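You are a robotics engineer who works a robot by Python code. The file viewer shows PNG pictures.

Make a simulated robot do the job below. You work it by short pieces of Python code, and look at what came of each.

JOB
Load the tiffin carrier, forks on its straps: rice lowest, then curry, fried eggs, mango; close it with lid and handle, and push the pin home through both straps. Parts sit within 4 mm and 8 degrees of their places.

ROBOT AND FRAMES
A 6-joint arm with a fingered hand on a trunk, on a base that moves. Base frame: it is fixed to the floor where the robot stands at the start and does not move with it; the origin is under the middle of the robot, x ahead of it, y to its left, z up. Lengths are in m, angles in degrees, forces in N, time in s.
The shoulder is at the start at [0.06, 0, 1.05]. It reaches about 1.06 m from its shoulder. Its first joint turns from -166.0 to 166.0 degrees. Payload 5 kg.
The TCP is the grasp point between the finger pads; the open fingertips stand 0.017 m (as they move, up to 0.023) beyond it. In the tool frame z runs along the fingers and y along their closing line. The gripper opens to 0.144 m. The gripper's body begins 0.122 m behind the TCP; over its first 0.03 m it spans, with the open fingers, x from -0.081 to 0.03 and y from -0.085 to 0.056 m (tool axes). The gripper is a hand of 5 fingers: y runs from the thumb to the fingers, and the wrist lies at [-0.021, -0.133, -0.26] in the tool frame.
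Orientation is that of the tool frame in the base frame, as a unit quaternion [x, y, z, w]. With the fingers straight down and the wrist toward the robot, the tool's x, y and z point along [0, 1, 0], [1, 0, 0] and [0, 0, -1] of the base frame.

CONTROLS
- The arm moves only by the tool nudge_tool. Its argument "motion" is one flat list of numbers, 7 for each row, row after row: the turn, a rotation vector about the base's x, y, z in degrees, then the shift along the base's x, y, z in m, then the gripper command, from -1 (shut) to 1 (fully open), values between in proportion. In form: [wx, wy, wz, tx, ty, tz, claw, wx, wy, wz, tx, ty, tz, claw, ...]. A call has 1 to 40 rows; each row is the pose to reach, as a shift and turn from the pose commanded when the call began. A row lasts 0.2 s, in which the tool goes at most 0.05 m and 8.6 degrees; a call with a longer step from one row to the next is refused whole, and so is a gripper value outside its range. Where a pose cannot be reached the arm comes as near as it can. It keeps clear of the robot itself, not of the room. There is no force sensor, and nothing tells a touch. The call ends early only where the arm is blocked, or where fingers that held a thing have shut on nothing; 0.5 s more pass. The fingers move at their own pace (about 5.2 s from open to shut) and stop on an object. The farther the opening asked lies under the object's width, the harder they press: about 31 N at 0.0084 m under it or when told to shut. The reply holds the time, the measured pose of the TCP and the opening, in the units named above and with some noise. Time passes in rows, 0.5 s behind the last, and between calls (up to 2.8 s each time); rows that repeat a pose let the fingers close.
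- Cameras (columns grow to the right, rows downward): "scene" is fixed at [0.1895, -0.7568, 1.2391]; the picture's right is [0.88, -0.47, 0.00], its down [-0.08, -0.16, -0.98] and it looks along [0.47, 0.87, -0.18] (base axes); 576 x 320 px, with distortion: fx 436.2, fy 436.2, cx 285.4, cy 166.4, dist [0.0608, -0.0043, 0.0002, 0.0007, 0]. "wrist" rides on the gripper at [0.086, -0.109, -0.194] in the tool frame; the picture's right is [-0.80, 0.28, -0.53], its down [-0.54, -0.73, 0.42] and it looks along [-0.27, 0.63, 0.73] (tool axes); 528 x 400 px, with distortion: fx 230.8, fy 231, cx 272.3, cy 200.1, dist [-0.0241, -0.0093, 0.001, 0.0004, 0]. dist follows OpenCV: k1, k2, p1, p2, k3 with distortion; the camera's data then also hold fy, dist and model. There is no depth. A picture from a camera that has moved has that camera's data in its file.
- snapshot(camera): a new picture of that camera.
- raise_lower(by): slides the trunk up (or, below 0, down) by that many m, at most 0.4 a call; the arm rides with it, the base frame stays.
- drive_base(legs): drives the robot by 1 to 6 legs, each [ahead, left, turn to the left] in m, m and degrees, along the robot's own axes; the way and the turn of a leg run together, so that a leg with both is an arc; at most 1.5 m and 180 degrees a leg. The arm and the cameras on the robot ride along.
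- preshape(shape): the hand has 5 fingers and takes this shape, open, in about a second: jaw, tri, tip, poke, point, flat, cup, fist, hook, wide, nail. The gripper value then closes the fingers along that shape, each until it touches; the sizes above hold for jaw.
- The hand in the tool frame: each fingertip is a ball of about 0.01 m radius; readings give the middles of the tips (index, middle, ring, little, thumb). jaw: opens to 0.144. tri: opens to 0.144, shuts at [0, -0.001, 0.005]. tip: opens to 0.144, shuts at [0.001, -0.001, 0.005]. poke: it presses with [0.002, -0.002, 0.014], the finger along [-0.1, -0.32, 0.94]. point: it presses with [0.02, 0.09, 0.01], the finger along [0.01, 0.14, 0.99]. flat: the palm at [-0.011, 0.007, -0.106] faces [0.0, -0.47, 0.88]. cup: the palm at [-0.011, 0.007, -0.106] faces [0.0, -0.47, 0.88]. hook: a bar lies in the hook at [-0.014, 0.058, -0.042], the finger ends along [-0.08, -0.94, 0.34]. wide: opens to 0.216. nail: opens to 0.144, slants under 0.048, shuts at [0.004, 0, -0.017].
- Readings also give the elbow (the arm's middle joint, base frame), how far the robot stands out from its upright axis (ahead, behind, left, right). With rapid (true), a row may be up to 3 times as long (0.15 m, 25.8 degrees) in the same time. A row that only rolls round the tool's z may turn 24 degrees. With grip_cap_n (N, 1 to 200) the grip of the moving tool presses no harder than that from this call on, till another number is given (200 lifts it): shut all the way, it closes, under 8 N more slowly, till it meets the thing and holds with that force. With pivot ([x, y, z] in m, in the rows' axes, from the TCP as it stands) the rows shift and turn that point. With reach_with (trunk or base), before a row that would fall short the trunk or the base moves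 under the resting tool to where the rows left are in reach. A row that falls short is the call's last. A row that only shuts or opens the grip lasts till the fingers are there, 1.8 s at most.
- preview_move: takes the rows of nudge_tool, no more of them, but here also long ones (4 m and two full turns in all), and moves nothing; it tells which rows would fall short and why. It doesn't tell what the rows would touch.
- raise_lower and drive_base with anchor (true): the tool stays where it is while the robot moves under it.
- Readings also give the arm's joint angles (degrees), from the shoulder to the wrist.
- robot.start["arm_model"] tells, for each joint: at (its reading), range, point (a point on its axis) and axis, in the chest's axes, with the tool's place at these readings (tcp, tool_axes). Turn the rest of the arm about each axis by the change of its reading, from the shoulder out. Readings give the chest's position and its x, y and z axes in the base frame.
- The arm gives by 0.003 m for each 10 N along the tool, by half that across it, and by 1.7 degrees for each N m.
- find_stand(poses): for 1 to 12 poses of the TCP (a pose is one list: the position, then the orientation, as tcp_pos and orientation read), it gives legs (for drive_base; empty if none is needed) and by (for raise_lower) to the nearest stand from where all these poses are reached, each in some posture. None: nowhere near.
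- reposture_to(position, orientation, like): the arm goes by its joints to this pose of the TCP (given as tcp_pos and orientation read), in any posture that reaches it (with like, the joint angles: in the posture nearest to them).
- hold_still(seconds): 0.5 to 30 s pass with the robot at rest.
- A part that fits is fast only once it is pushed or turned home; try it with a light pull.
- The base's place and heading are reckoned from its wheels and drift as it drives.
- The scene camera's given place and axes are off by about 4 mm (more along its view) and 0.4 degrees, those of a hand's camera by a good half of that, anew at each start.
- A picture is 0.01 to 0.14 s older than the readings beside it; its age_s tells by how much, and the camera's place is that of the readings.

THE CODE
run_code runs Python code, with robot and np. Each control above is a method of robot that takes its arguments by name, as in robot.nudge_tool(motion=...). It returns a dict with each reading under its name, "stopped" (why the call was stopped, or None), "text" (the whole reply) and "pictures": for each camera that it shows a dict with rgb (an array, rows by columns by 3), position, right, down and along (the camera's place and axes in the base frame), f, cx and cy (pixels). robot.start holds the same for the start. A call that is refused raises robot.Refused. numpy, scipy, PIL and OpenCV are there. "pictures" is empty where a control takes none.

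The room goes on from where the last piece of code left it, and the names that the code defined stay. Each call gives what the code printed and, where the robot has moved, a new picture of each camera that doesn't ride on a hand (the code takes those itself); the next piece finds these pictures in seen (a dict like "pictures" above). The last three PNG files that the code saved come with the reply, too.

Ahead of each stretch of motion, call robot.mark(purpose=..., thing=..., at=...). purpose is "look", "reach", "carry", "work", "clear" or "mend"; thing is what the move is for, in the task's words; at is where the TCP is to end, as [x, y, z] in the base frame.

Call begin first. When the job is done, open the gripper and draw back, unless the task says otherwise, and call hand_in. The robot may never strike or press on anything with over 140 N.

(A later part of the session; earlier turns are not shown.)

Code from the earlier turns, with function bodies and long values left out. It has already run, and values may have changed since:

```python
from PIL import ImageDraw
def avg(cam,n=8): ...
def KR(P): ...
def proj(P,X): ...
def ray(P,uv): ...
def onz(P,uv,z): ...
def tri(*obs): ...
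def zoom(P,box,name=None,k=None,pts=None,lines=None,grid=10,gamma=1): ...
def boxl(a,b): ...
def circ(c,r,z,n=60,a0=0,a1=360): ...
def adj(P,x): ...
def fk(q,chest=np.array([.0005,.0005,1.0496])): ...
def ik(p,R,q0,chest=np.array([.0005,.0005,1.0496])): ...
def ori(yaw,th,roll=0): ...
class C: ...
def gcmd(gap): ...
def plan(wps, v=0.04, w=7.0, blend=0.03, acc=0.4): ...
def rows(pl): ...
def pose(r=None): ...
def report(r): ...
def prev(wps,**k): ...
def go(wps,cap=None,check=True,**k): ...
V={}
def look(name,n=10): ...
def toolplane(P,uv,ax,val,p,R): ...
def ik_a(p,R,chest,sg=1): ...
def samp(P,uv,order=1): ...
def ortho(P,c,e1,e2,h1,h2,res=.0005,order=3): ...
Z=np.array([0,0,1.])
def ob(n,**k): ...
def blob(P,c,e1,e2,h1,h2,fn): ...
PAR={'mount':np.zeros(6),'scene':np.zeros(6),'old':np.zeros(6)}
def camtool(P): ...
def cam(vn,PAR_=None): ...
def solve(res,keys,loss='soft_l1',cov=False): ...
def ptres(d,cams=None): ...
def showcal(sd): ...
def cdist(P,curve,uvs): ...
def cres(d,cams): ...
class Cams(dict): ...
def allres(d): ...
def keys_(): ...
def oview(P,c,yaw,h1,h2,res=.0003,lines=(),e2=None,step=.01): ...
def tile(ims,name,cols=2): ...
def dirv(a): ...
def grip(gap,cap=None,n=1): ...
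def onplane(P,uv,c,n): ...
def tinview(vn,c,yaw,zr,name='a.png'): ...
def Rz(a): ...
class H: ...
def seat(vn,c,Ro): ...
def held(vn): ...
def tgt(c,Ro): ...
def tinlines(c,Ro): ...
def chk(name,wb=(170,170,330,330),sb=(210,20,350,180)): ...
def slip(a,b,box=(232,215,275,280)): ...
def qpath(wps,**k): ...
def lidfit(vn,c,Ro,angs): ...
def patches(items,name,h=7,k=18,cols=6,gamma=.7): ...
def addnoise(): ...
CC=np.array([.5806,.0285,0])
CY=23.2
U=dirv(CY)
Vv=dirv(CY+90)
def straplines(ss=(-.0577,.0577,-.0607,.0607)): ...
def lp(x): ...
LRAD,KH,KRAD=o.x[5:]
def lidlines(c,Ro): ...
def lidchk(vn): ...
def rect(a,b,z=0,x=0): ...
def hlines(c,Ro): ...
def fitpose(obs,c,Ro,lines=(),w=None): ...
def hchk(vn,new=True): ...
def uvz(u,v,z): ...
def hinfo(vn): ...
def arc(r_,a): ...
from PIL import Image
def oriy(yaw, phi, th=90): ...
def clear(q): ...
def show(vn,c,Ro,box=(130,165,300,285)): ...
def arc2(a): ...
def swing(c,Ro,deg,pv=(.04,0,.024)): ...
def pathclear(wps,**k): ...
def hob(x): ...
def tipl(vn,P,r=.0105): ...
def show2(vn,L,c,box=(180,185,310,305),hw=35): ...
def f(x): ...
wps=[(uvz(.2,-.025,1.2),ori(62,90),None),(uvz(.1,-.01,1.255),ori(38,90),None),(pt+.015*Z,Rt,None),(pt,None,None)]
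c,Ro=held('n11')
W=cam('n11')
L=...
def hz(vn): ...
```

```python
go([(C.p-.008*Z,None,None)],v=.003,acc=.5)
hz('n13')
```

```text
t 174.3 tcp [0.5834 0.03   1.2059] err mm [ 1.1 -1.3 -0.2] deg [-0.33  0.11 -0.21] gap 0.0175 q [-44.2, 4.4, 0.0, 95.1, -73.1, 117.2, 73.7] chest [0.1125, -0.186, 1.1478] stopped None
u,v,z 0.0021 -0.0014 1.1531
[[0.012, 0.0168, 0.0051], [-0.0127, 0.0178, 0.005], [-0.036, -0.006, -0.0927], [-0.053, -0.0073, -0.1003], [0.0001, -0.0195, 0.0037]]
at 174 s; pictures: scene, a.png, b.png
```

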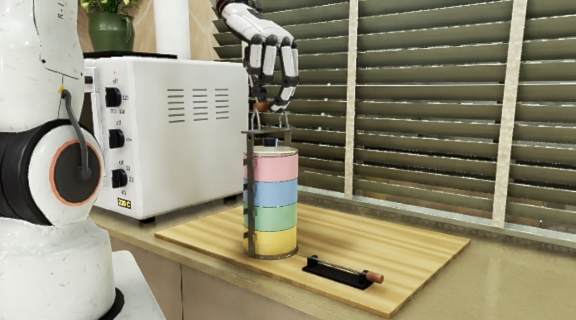

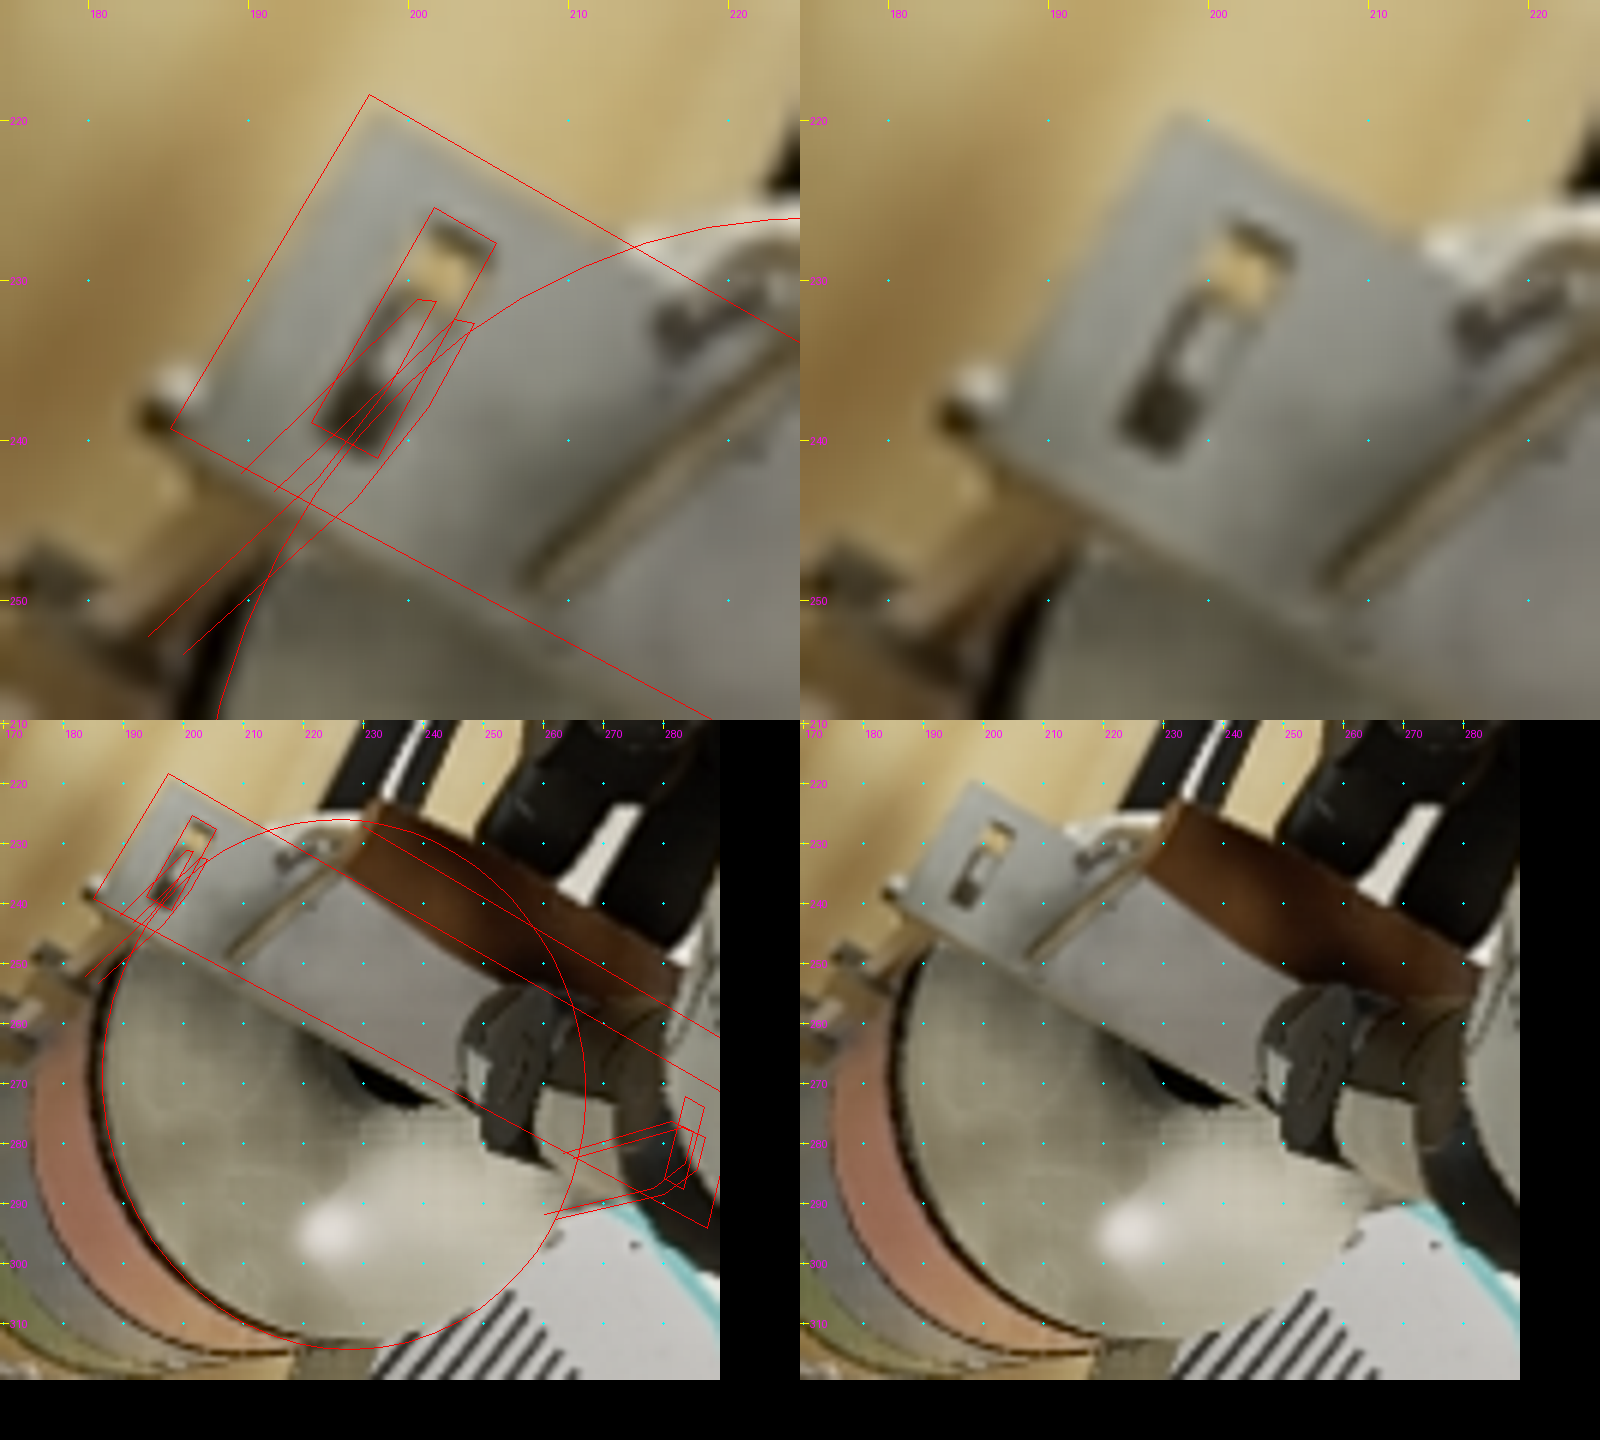

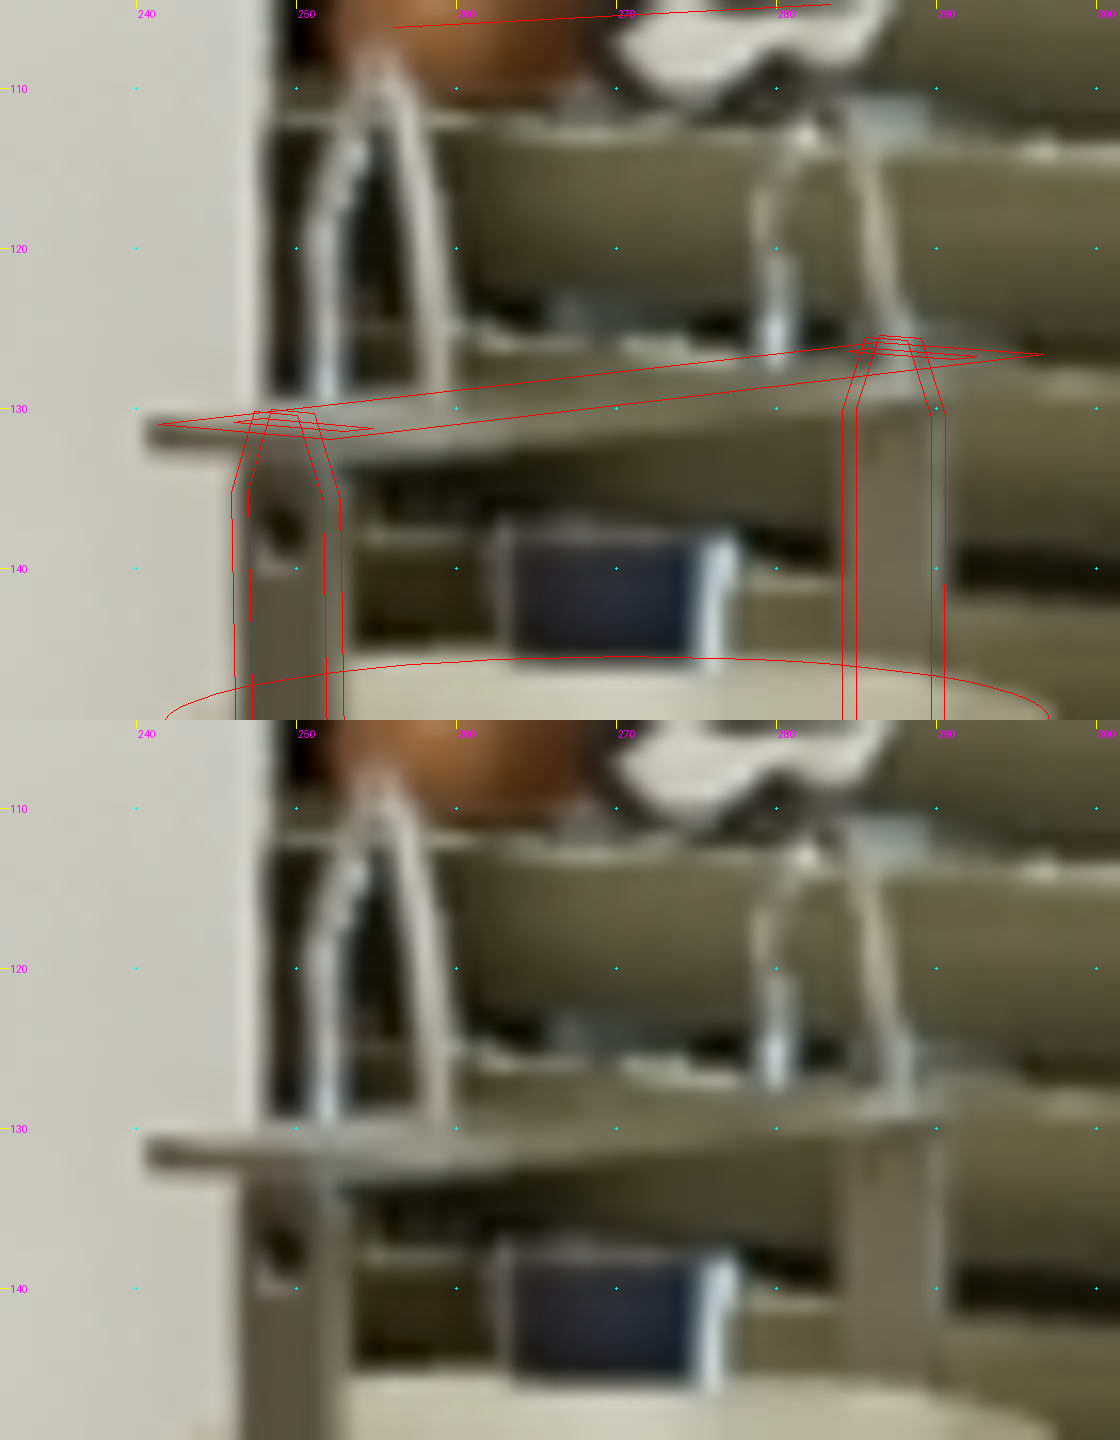

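```python
go([(C.p-.0145*Z,None,None)],v=.003,acc=.5)
hz('n14')
```

```text
t 175.9 tcp [0.5828 0.0299 1.1924] err mm [ 0.5 -1.4  0.8] deg [-0.33  0.11 -0.21] gap 0.0173 q [-44.3, 4.8, 0.0, 96.8, -71.8, 114.8, 76.1] chest [0.1125, -0.186, 1.1478] stopped None
u,v,z 0.0032 0.0003 1.1398
[[0.012, 0.0168, 0.0051], [-0.0127, 0.0178, 0.005], [-0.036, -0.006, -0.0927], [-0.053, -0.0073, -0.1003], [0.0001, -0.0195, 0.0037]]
at 176 s; pictures: scene, a.png, b.png
```

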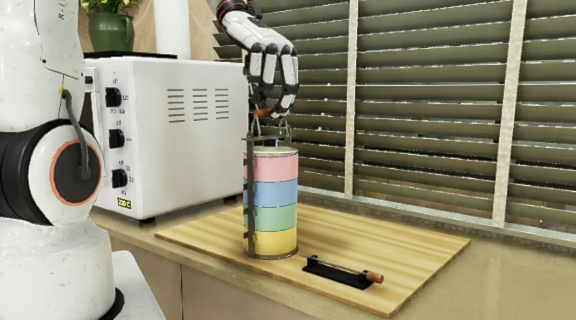

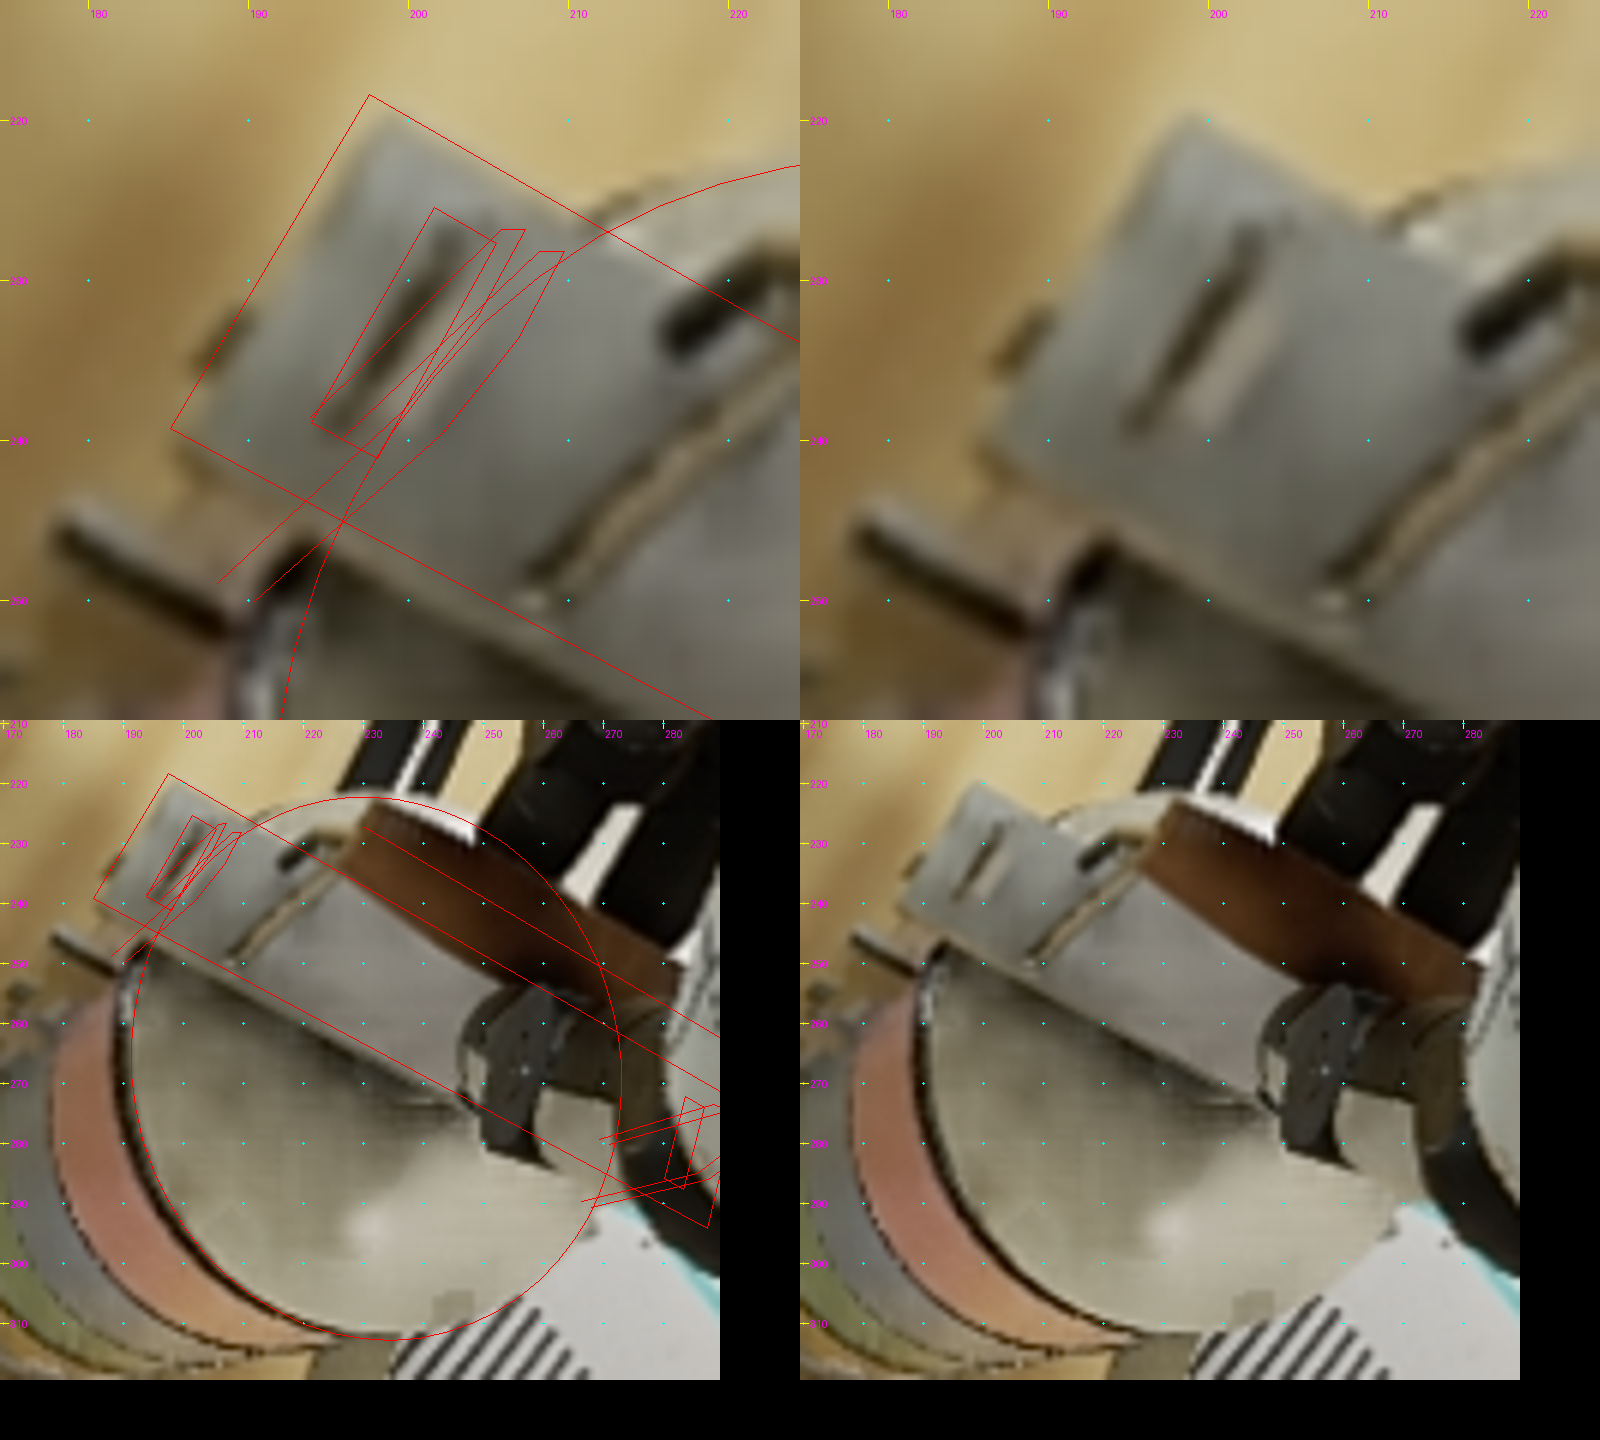

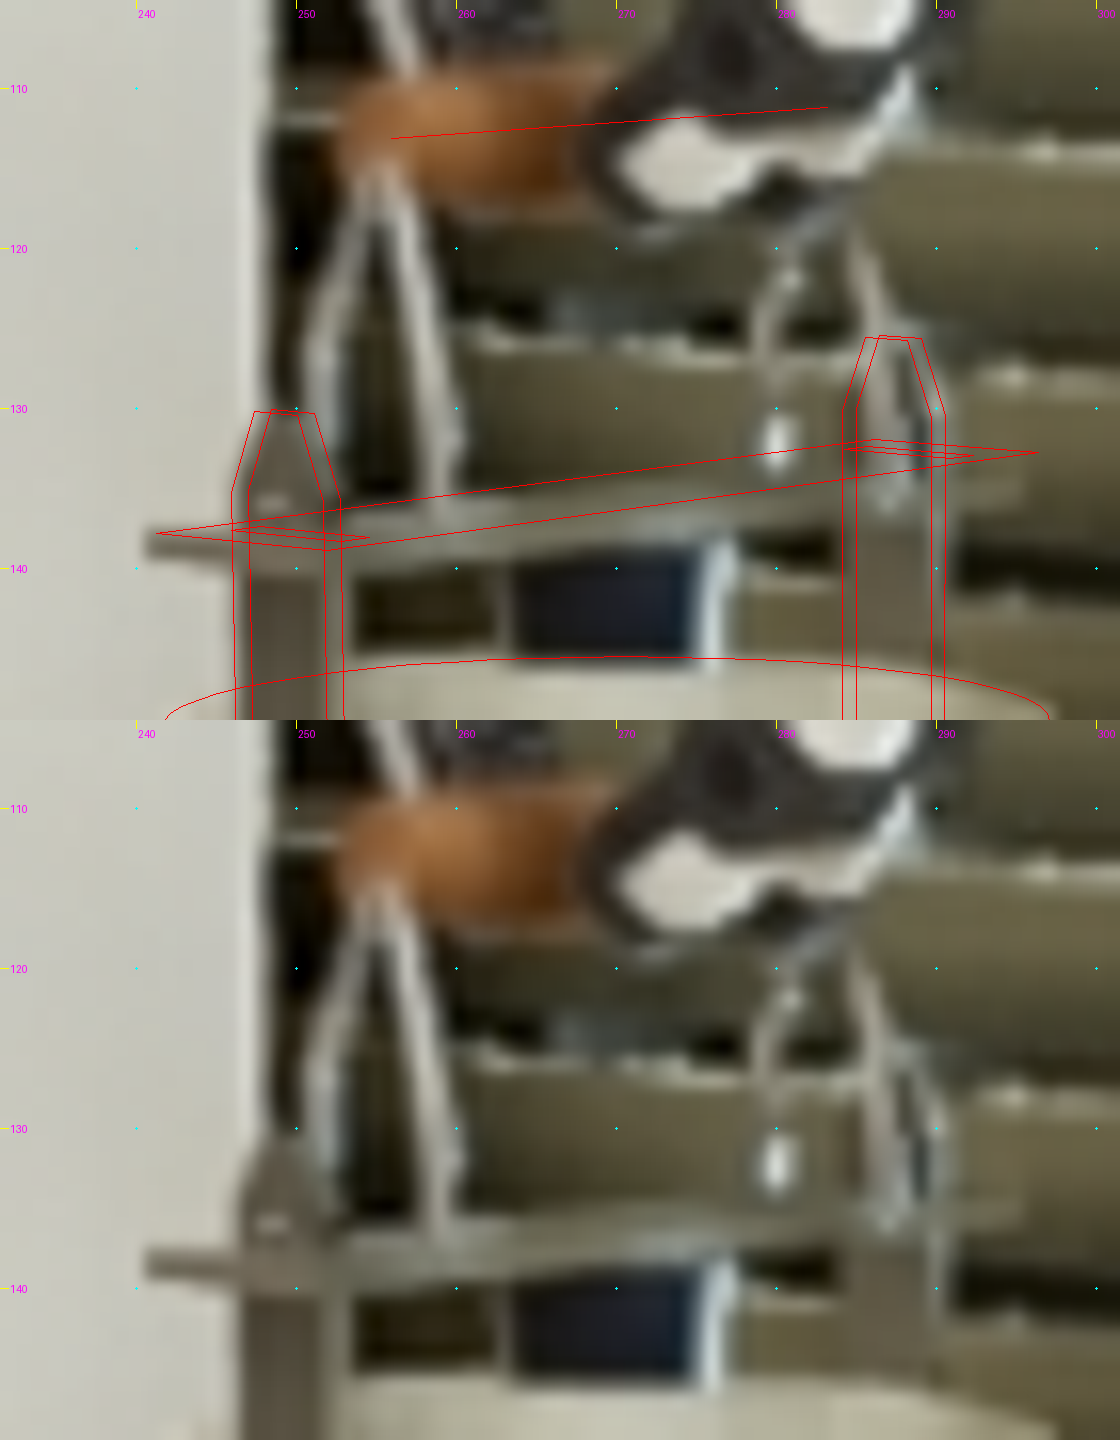

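```python
go([(C.p-.003*Z,None,None)],v=.002,acc=.5)
look('n15'); addnoise()
robot.mark(purpose='clear',thing='handle',at=[float(x) for x in C.p])
grip(.036)
hz('n16')
S=cam('S:n15'); tile([zoom(S,(232,115,302,150),gamma=.8,k=18),zoom(cam('S:n16'),(232,115,302,150),gamma=.8,k=18)],'b.png',1)
```

```text
t 176.8 tcp [0.5822 0.0298 1.19  ] err mm [-0.1 -1.5  1.4] deg [-0.31  0.   -0.21] gap 0.018 q [-44.2, 4.8, 0.0, 97.0, -71.6, 114.5, 76.4] chest [0.1124, -0.186, 1.1479] stopped None
t 178.3 tcp [0.5842 0.0301 1.1876] err mm [ 1.9 -1.2 -1. ] deg [-0.33  0.11 -0.21] gap 0.037 q [-44.2, 4.8, 0.0, 97.2, -71.4, 114.2, 76.7] chest [0.1125, -0.1861, 1.1478] stopped None
[[0.0124, 0.0277, 0.0049], [-0.0127, 0.0283, 0.0048], [-0.0345, -0.0108, -0.0799], [-0.0519, -0.0114, -0.0915], [0.0, -0.0291, 0.0041]]
u,v,z 0.0024 -0.0005 1.1359
[[0.0124, 0.0277, 0.0049], [-0.0127, 0.0283, 0.0048], [-0.0345, -0.0108, -0.0799], [-0.0519, -0.0114, -0.0915], [0.0, -0.0291, 0.0041]]
at 178 s; pictures: scene, a.png, b.png
```

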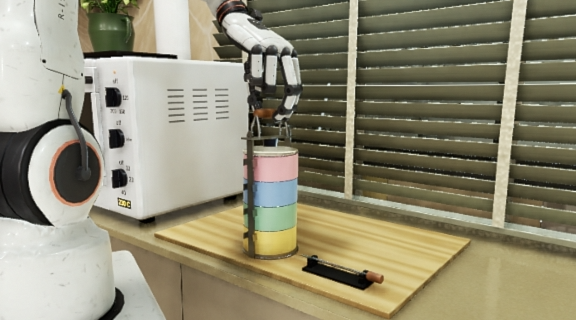

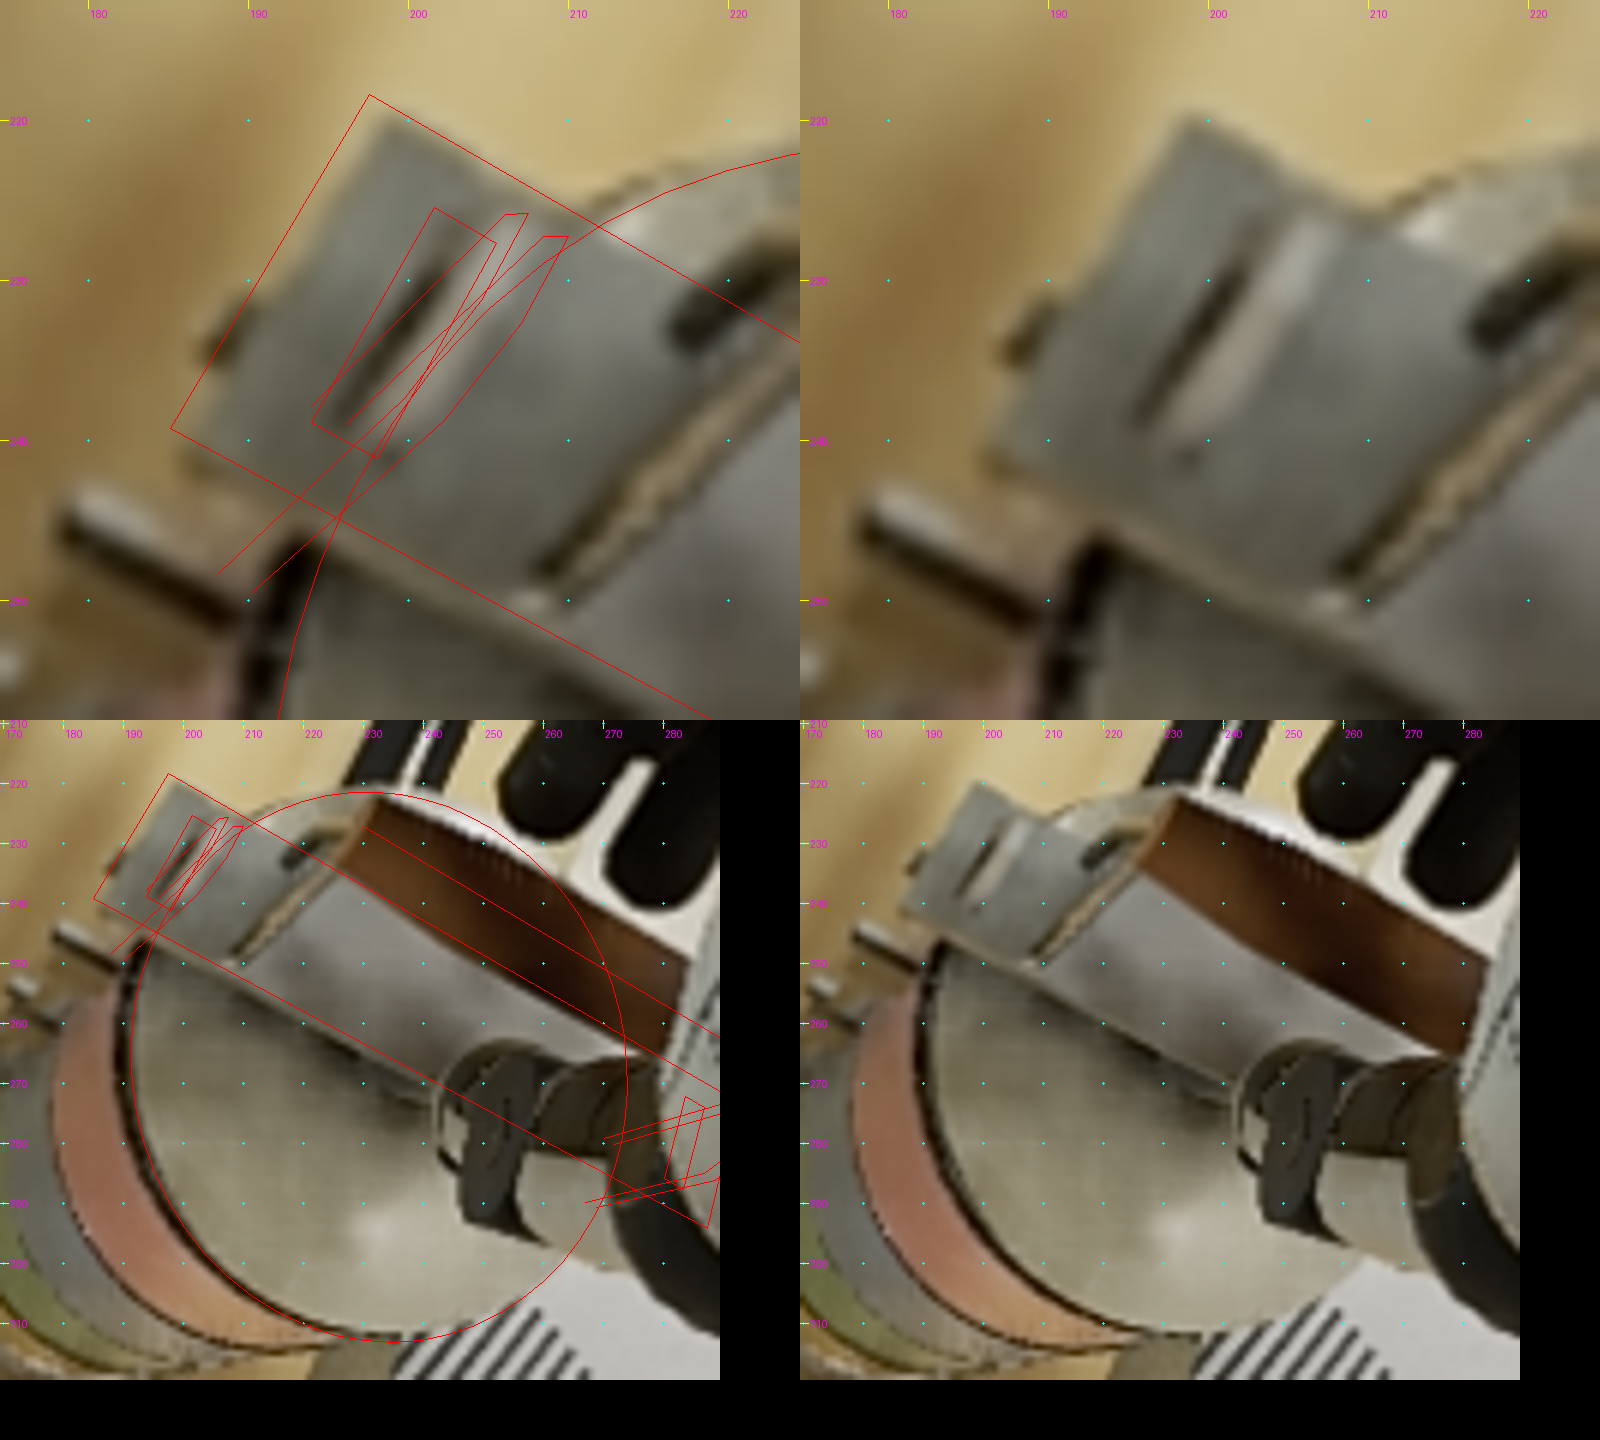

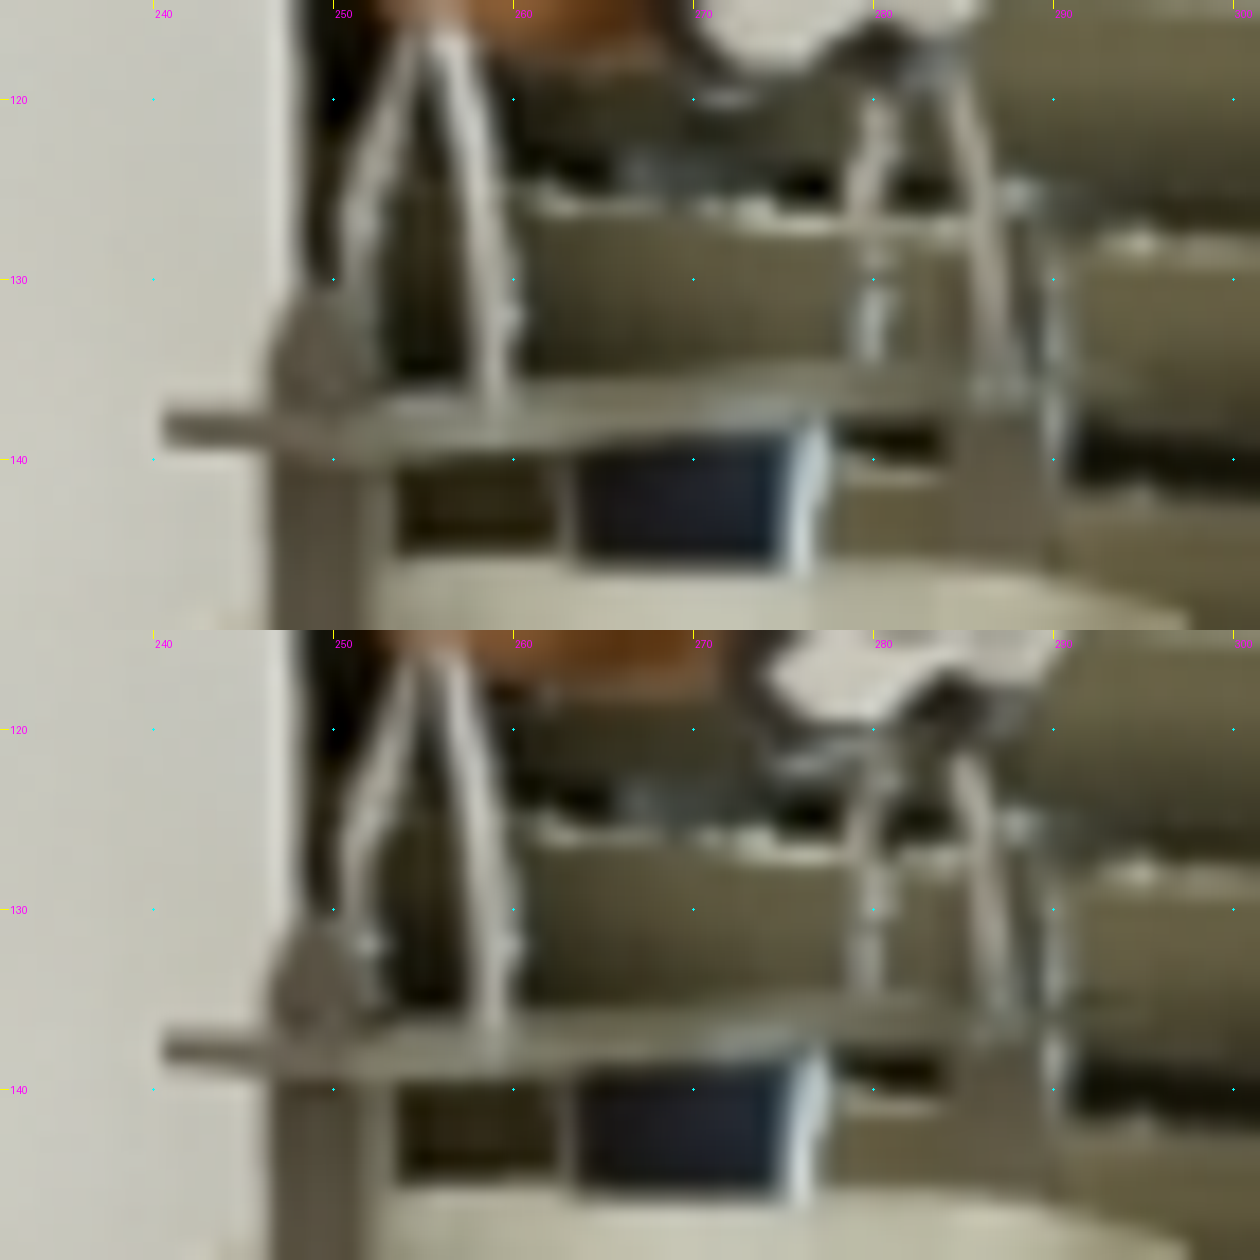

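```python
V['n16']['S']=avg('scene',12); S=cam('S:n16')
L=[circ(CC,.0563,1.111),circ(CC,.013,1.134)]+hlines(CC+1.138*Z,Rz(CY))[:1]
tile([zoom(S,(232,122,307,170),gamma=.9,k=18,lines=L),zoom(S,(232,122,307,170),gamma=.9,k=18)],'a.png',1)
zoom(S,(225,120,315,270),'b.png',k=9,grid=0)
print(KRAD,KH,LRAD,list(V))
```

```text
0.014313171677496912 0.021837182536757534 0.05635015715814253 ['start', 'mid', 'mid2', 'over', 'preY', 'gY', 'gY2', 'gY3', 'gY4', 'gY5', 'tY', 'tY2', 'tY3', 'tY4', 'upY', 'preG', 'gG', 'tG', 'tG2', 'tG3', 'upG', 'preB', 'gB', 'tB', 'tB2', 'tB3', 'preP', 'gP', 'tP', 'tP2', 'tP3', 'preL', 'gL', 'gL2', 'tL', 'tL2', 'tL3', 'rL', 'rL2', 'rL3', 'rL4', 'rL5', 'preH', 'gH', 'tH', 'hH', 'hH2', 'hH3', 'n0', 'n1', 'n2', 'n3', 'n4', 'n5', 'n6', 'n7', 'n8', 'n9', 'n10', 'n11', 'n12', 'n13', 'n14', 'n15', 'n16']
at 178 s; pictures: a.png, b.png
```

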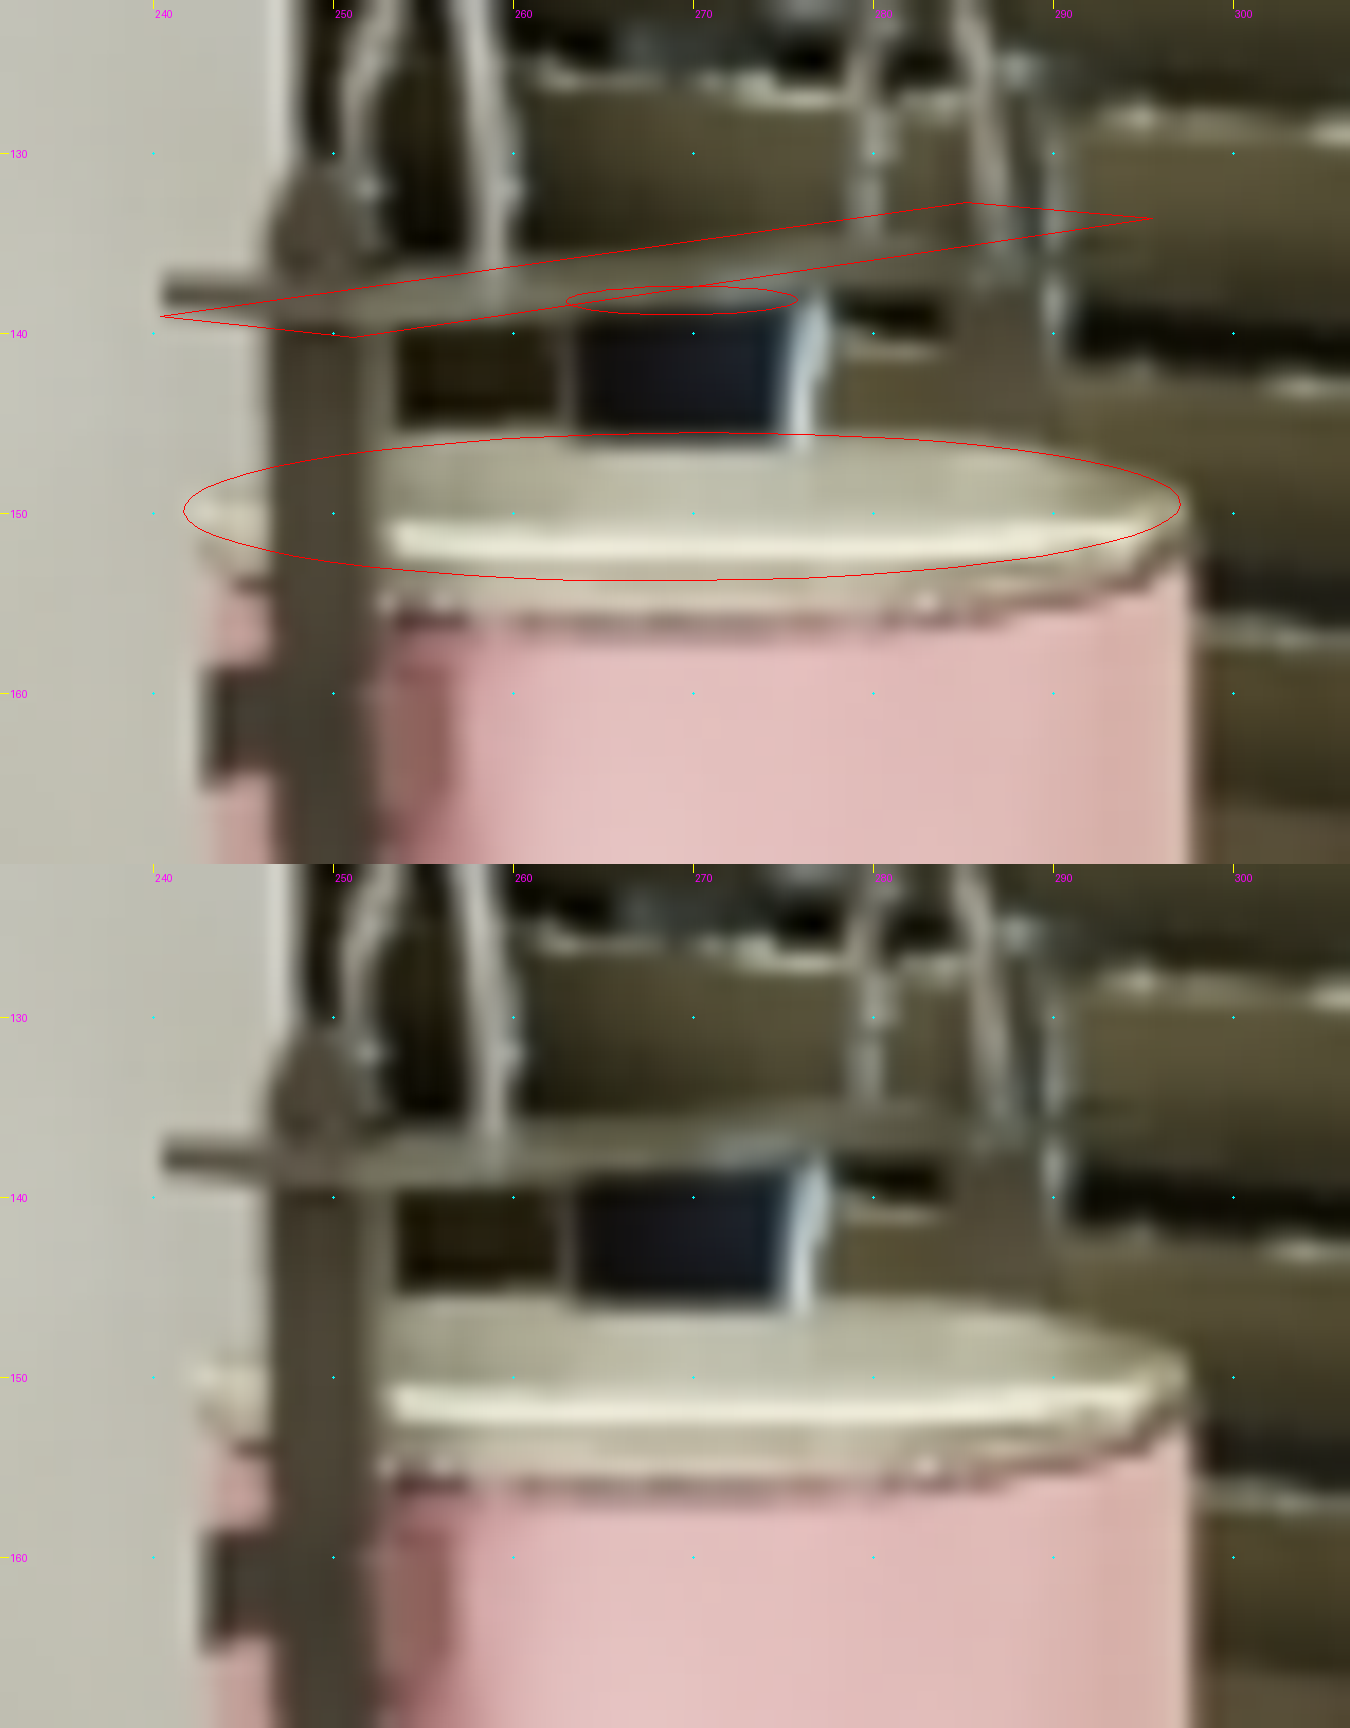

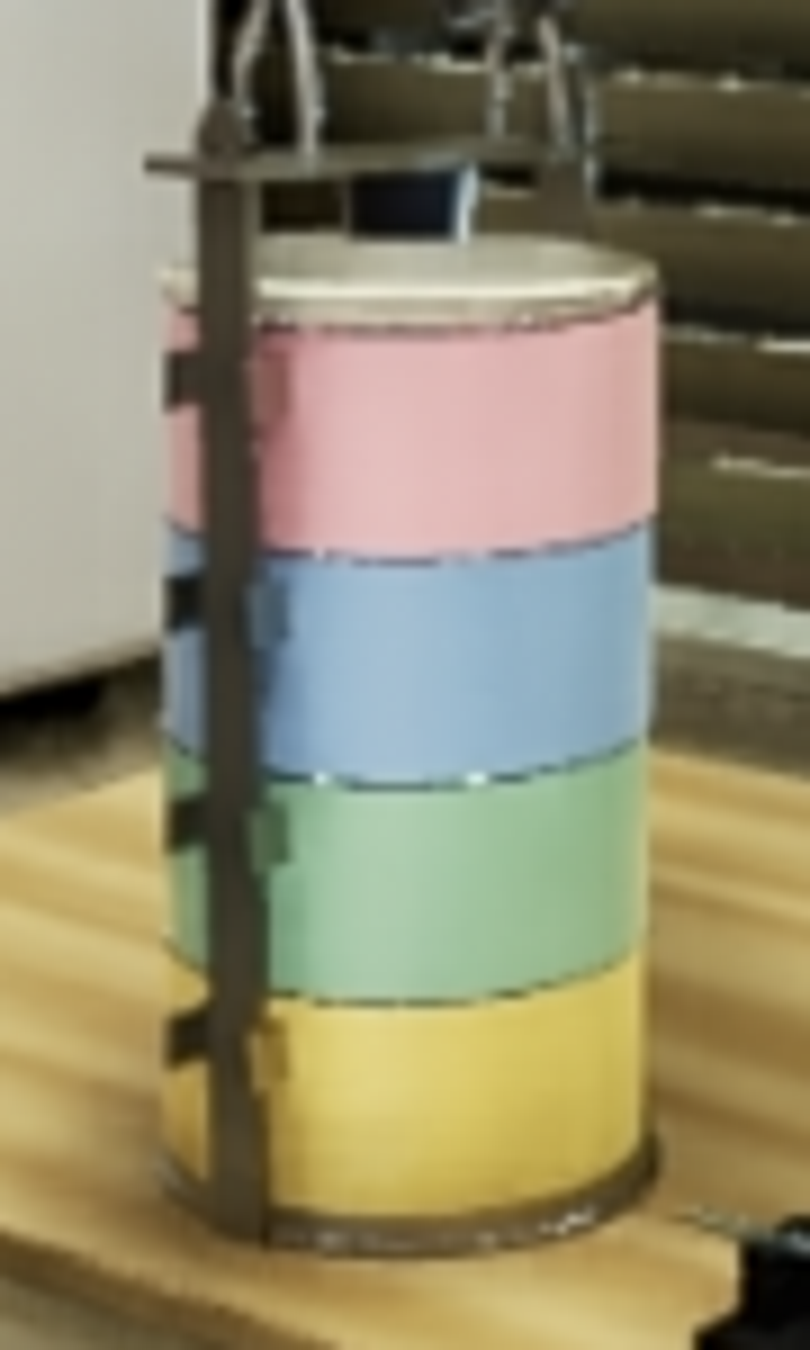

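```python
ims=[]
def crop(vn,X,hw,k=None,gamma=.6,**kw):
    P=cam(vn); uv=proj(P,X); d=np.linalg.norm(X-P['position']); h=max(8,int(hw*P['f']/d)); im=zoom(P,(uv[0]-h,uv[1]-h,uv[0]+h,uv[1]+h),k=max(1,200//h),gamma=gamma,grid=0,**kw).resize((390,390),Image.BICUBIC); ImageDraw.Draw(im).text((3,3),vn+' %.2f'%d,fill=(255,0,0)); return im
K0=PAR['knobtop']
ims=[crop(v,K0,.035) for v in('scene','preL','gL','preG','gG')]+[crop(v,CC+1.133*Z,.035) for v in('S:n10','rL','rL5')]
tile(ims,'a.png',4)
cand=[]
for vn in V:
    for nm in('holeN','holeF'):
        P=cam(vn); X=PAR[nm]; uv=proj(P,X); d=X-P['position']; n=np.linalg.norm(d)
        if d@P['along']/n>.6 and 15<uv[0]<513 and 15<uv[1]<385: cand.append((abs(d@U)/n/n,vn,nm))
cand.sort(reverse=True); print(cand[:12])
tile([crop(v,PAR[n],.02) for s,v,n in cand[:12]],'b.png',4)
```

```text
[(np.float64(3.8545707961369677), 'tG3', 'holeF'), (np.float64(3.4814431493873346), 'tY3', 'holeF'), (np.float64(3.4120326180895773), 'tB3', 'holeF'), (np.float64(3.1784879059830655), 'upG', 'holeF'), (np.float64(3.1592986743970153), 'upY', 'holeF'), (np.float64(2.901411283878967), 'tG3', 'holeN'), (np.float64(2.790454303561732), 'tY4', 'holeN'), (np.float64(2.6150557927758173), 'hH2', 'holeF'), (np.float64(2.4928795284645546), 'hH', 'holeF'), (np.float64(2.3837989689477235), 'tB2', 'holeF'), (np.float64(2.3747238536656248), 'tG2', 'holeF'), (np.float64(2.3208708134691487), 'tP3', 'holeN')]
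at 178 s; pictures: a.png, b.png
```

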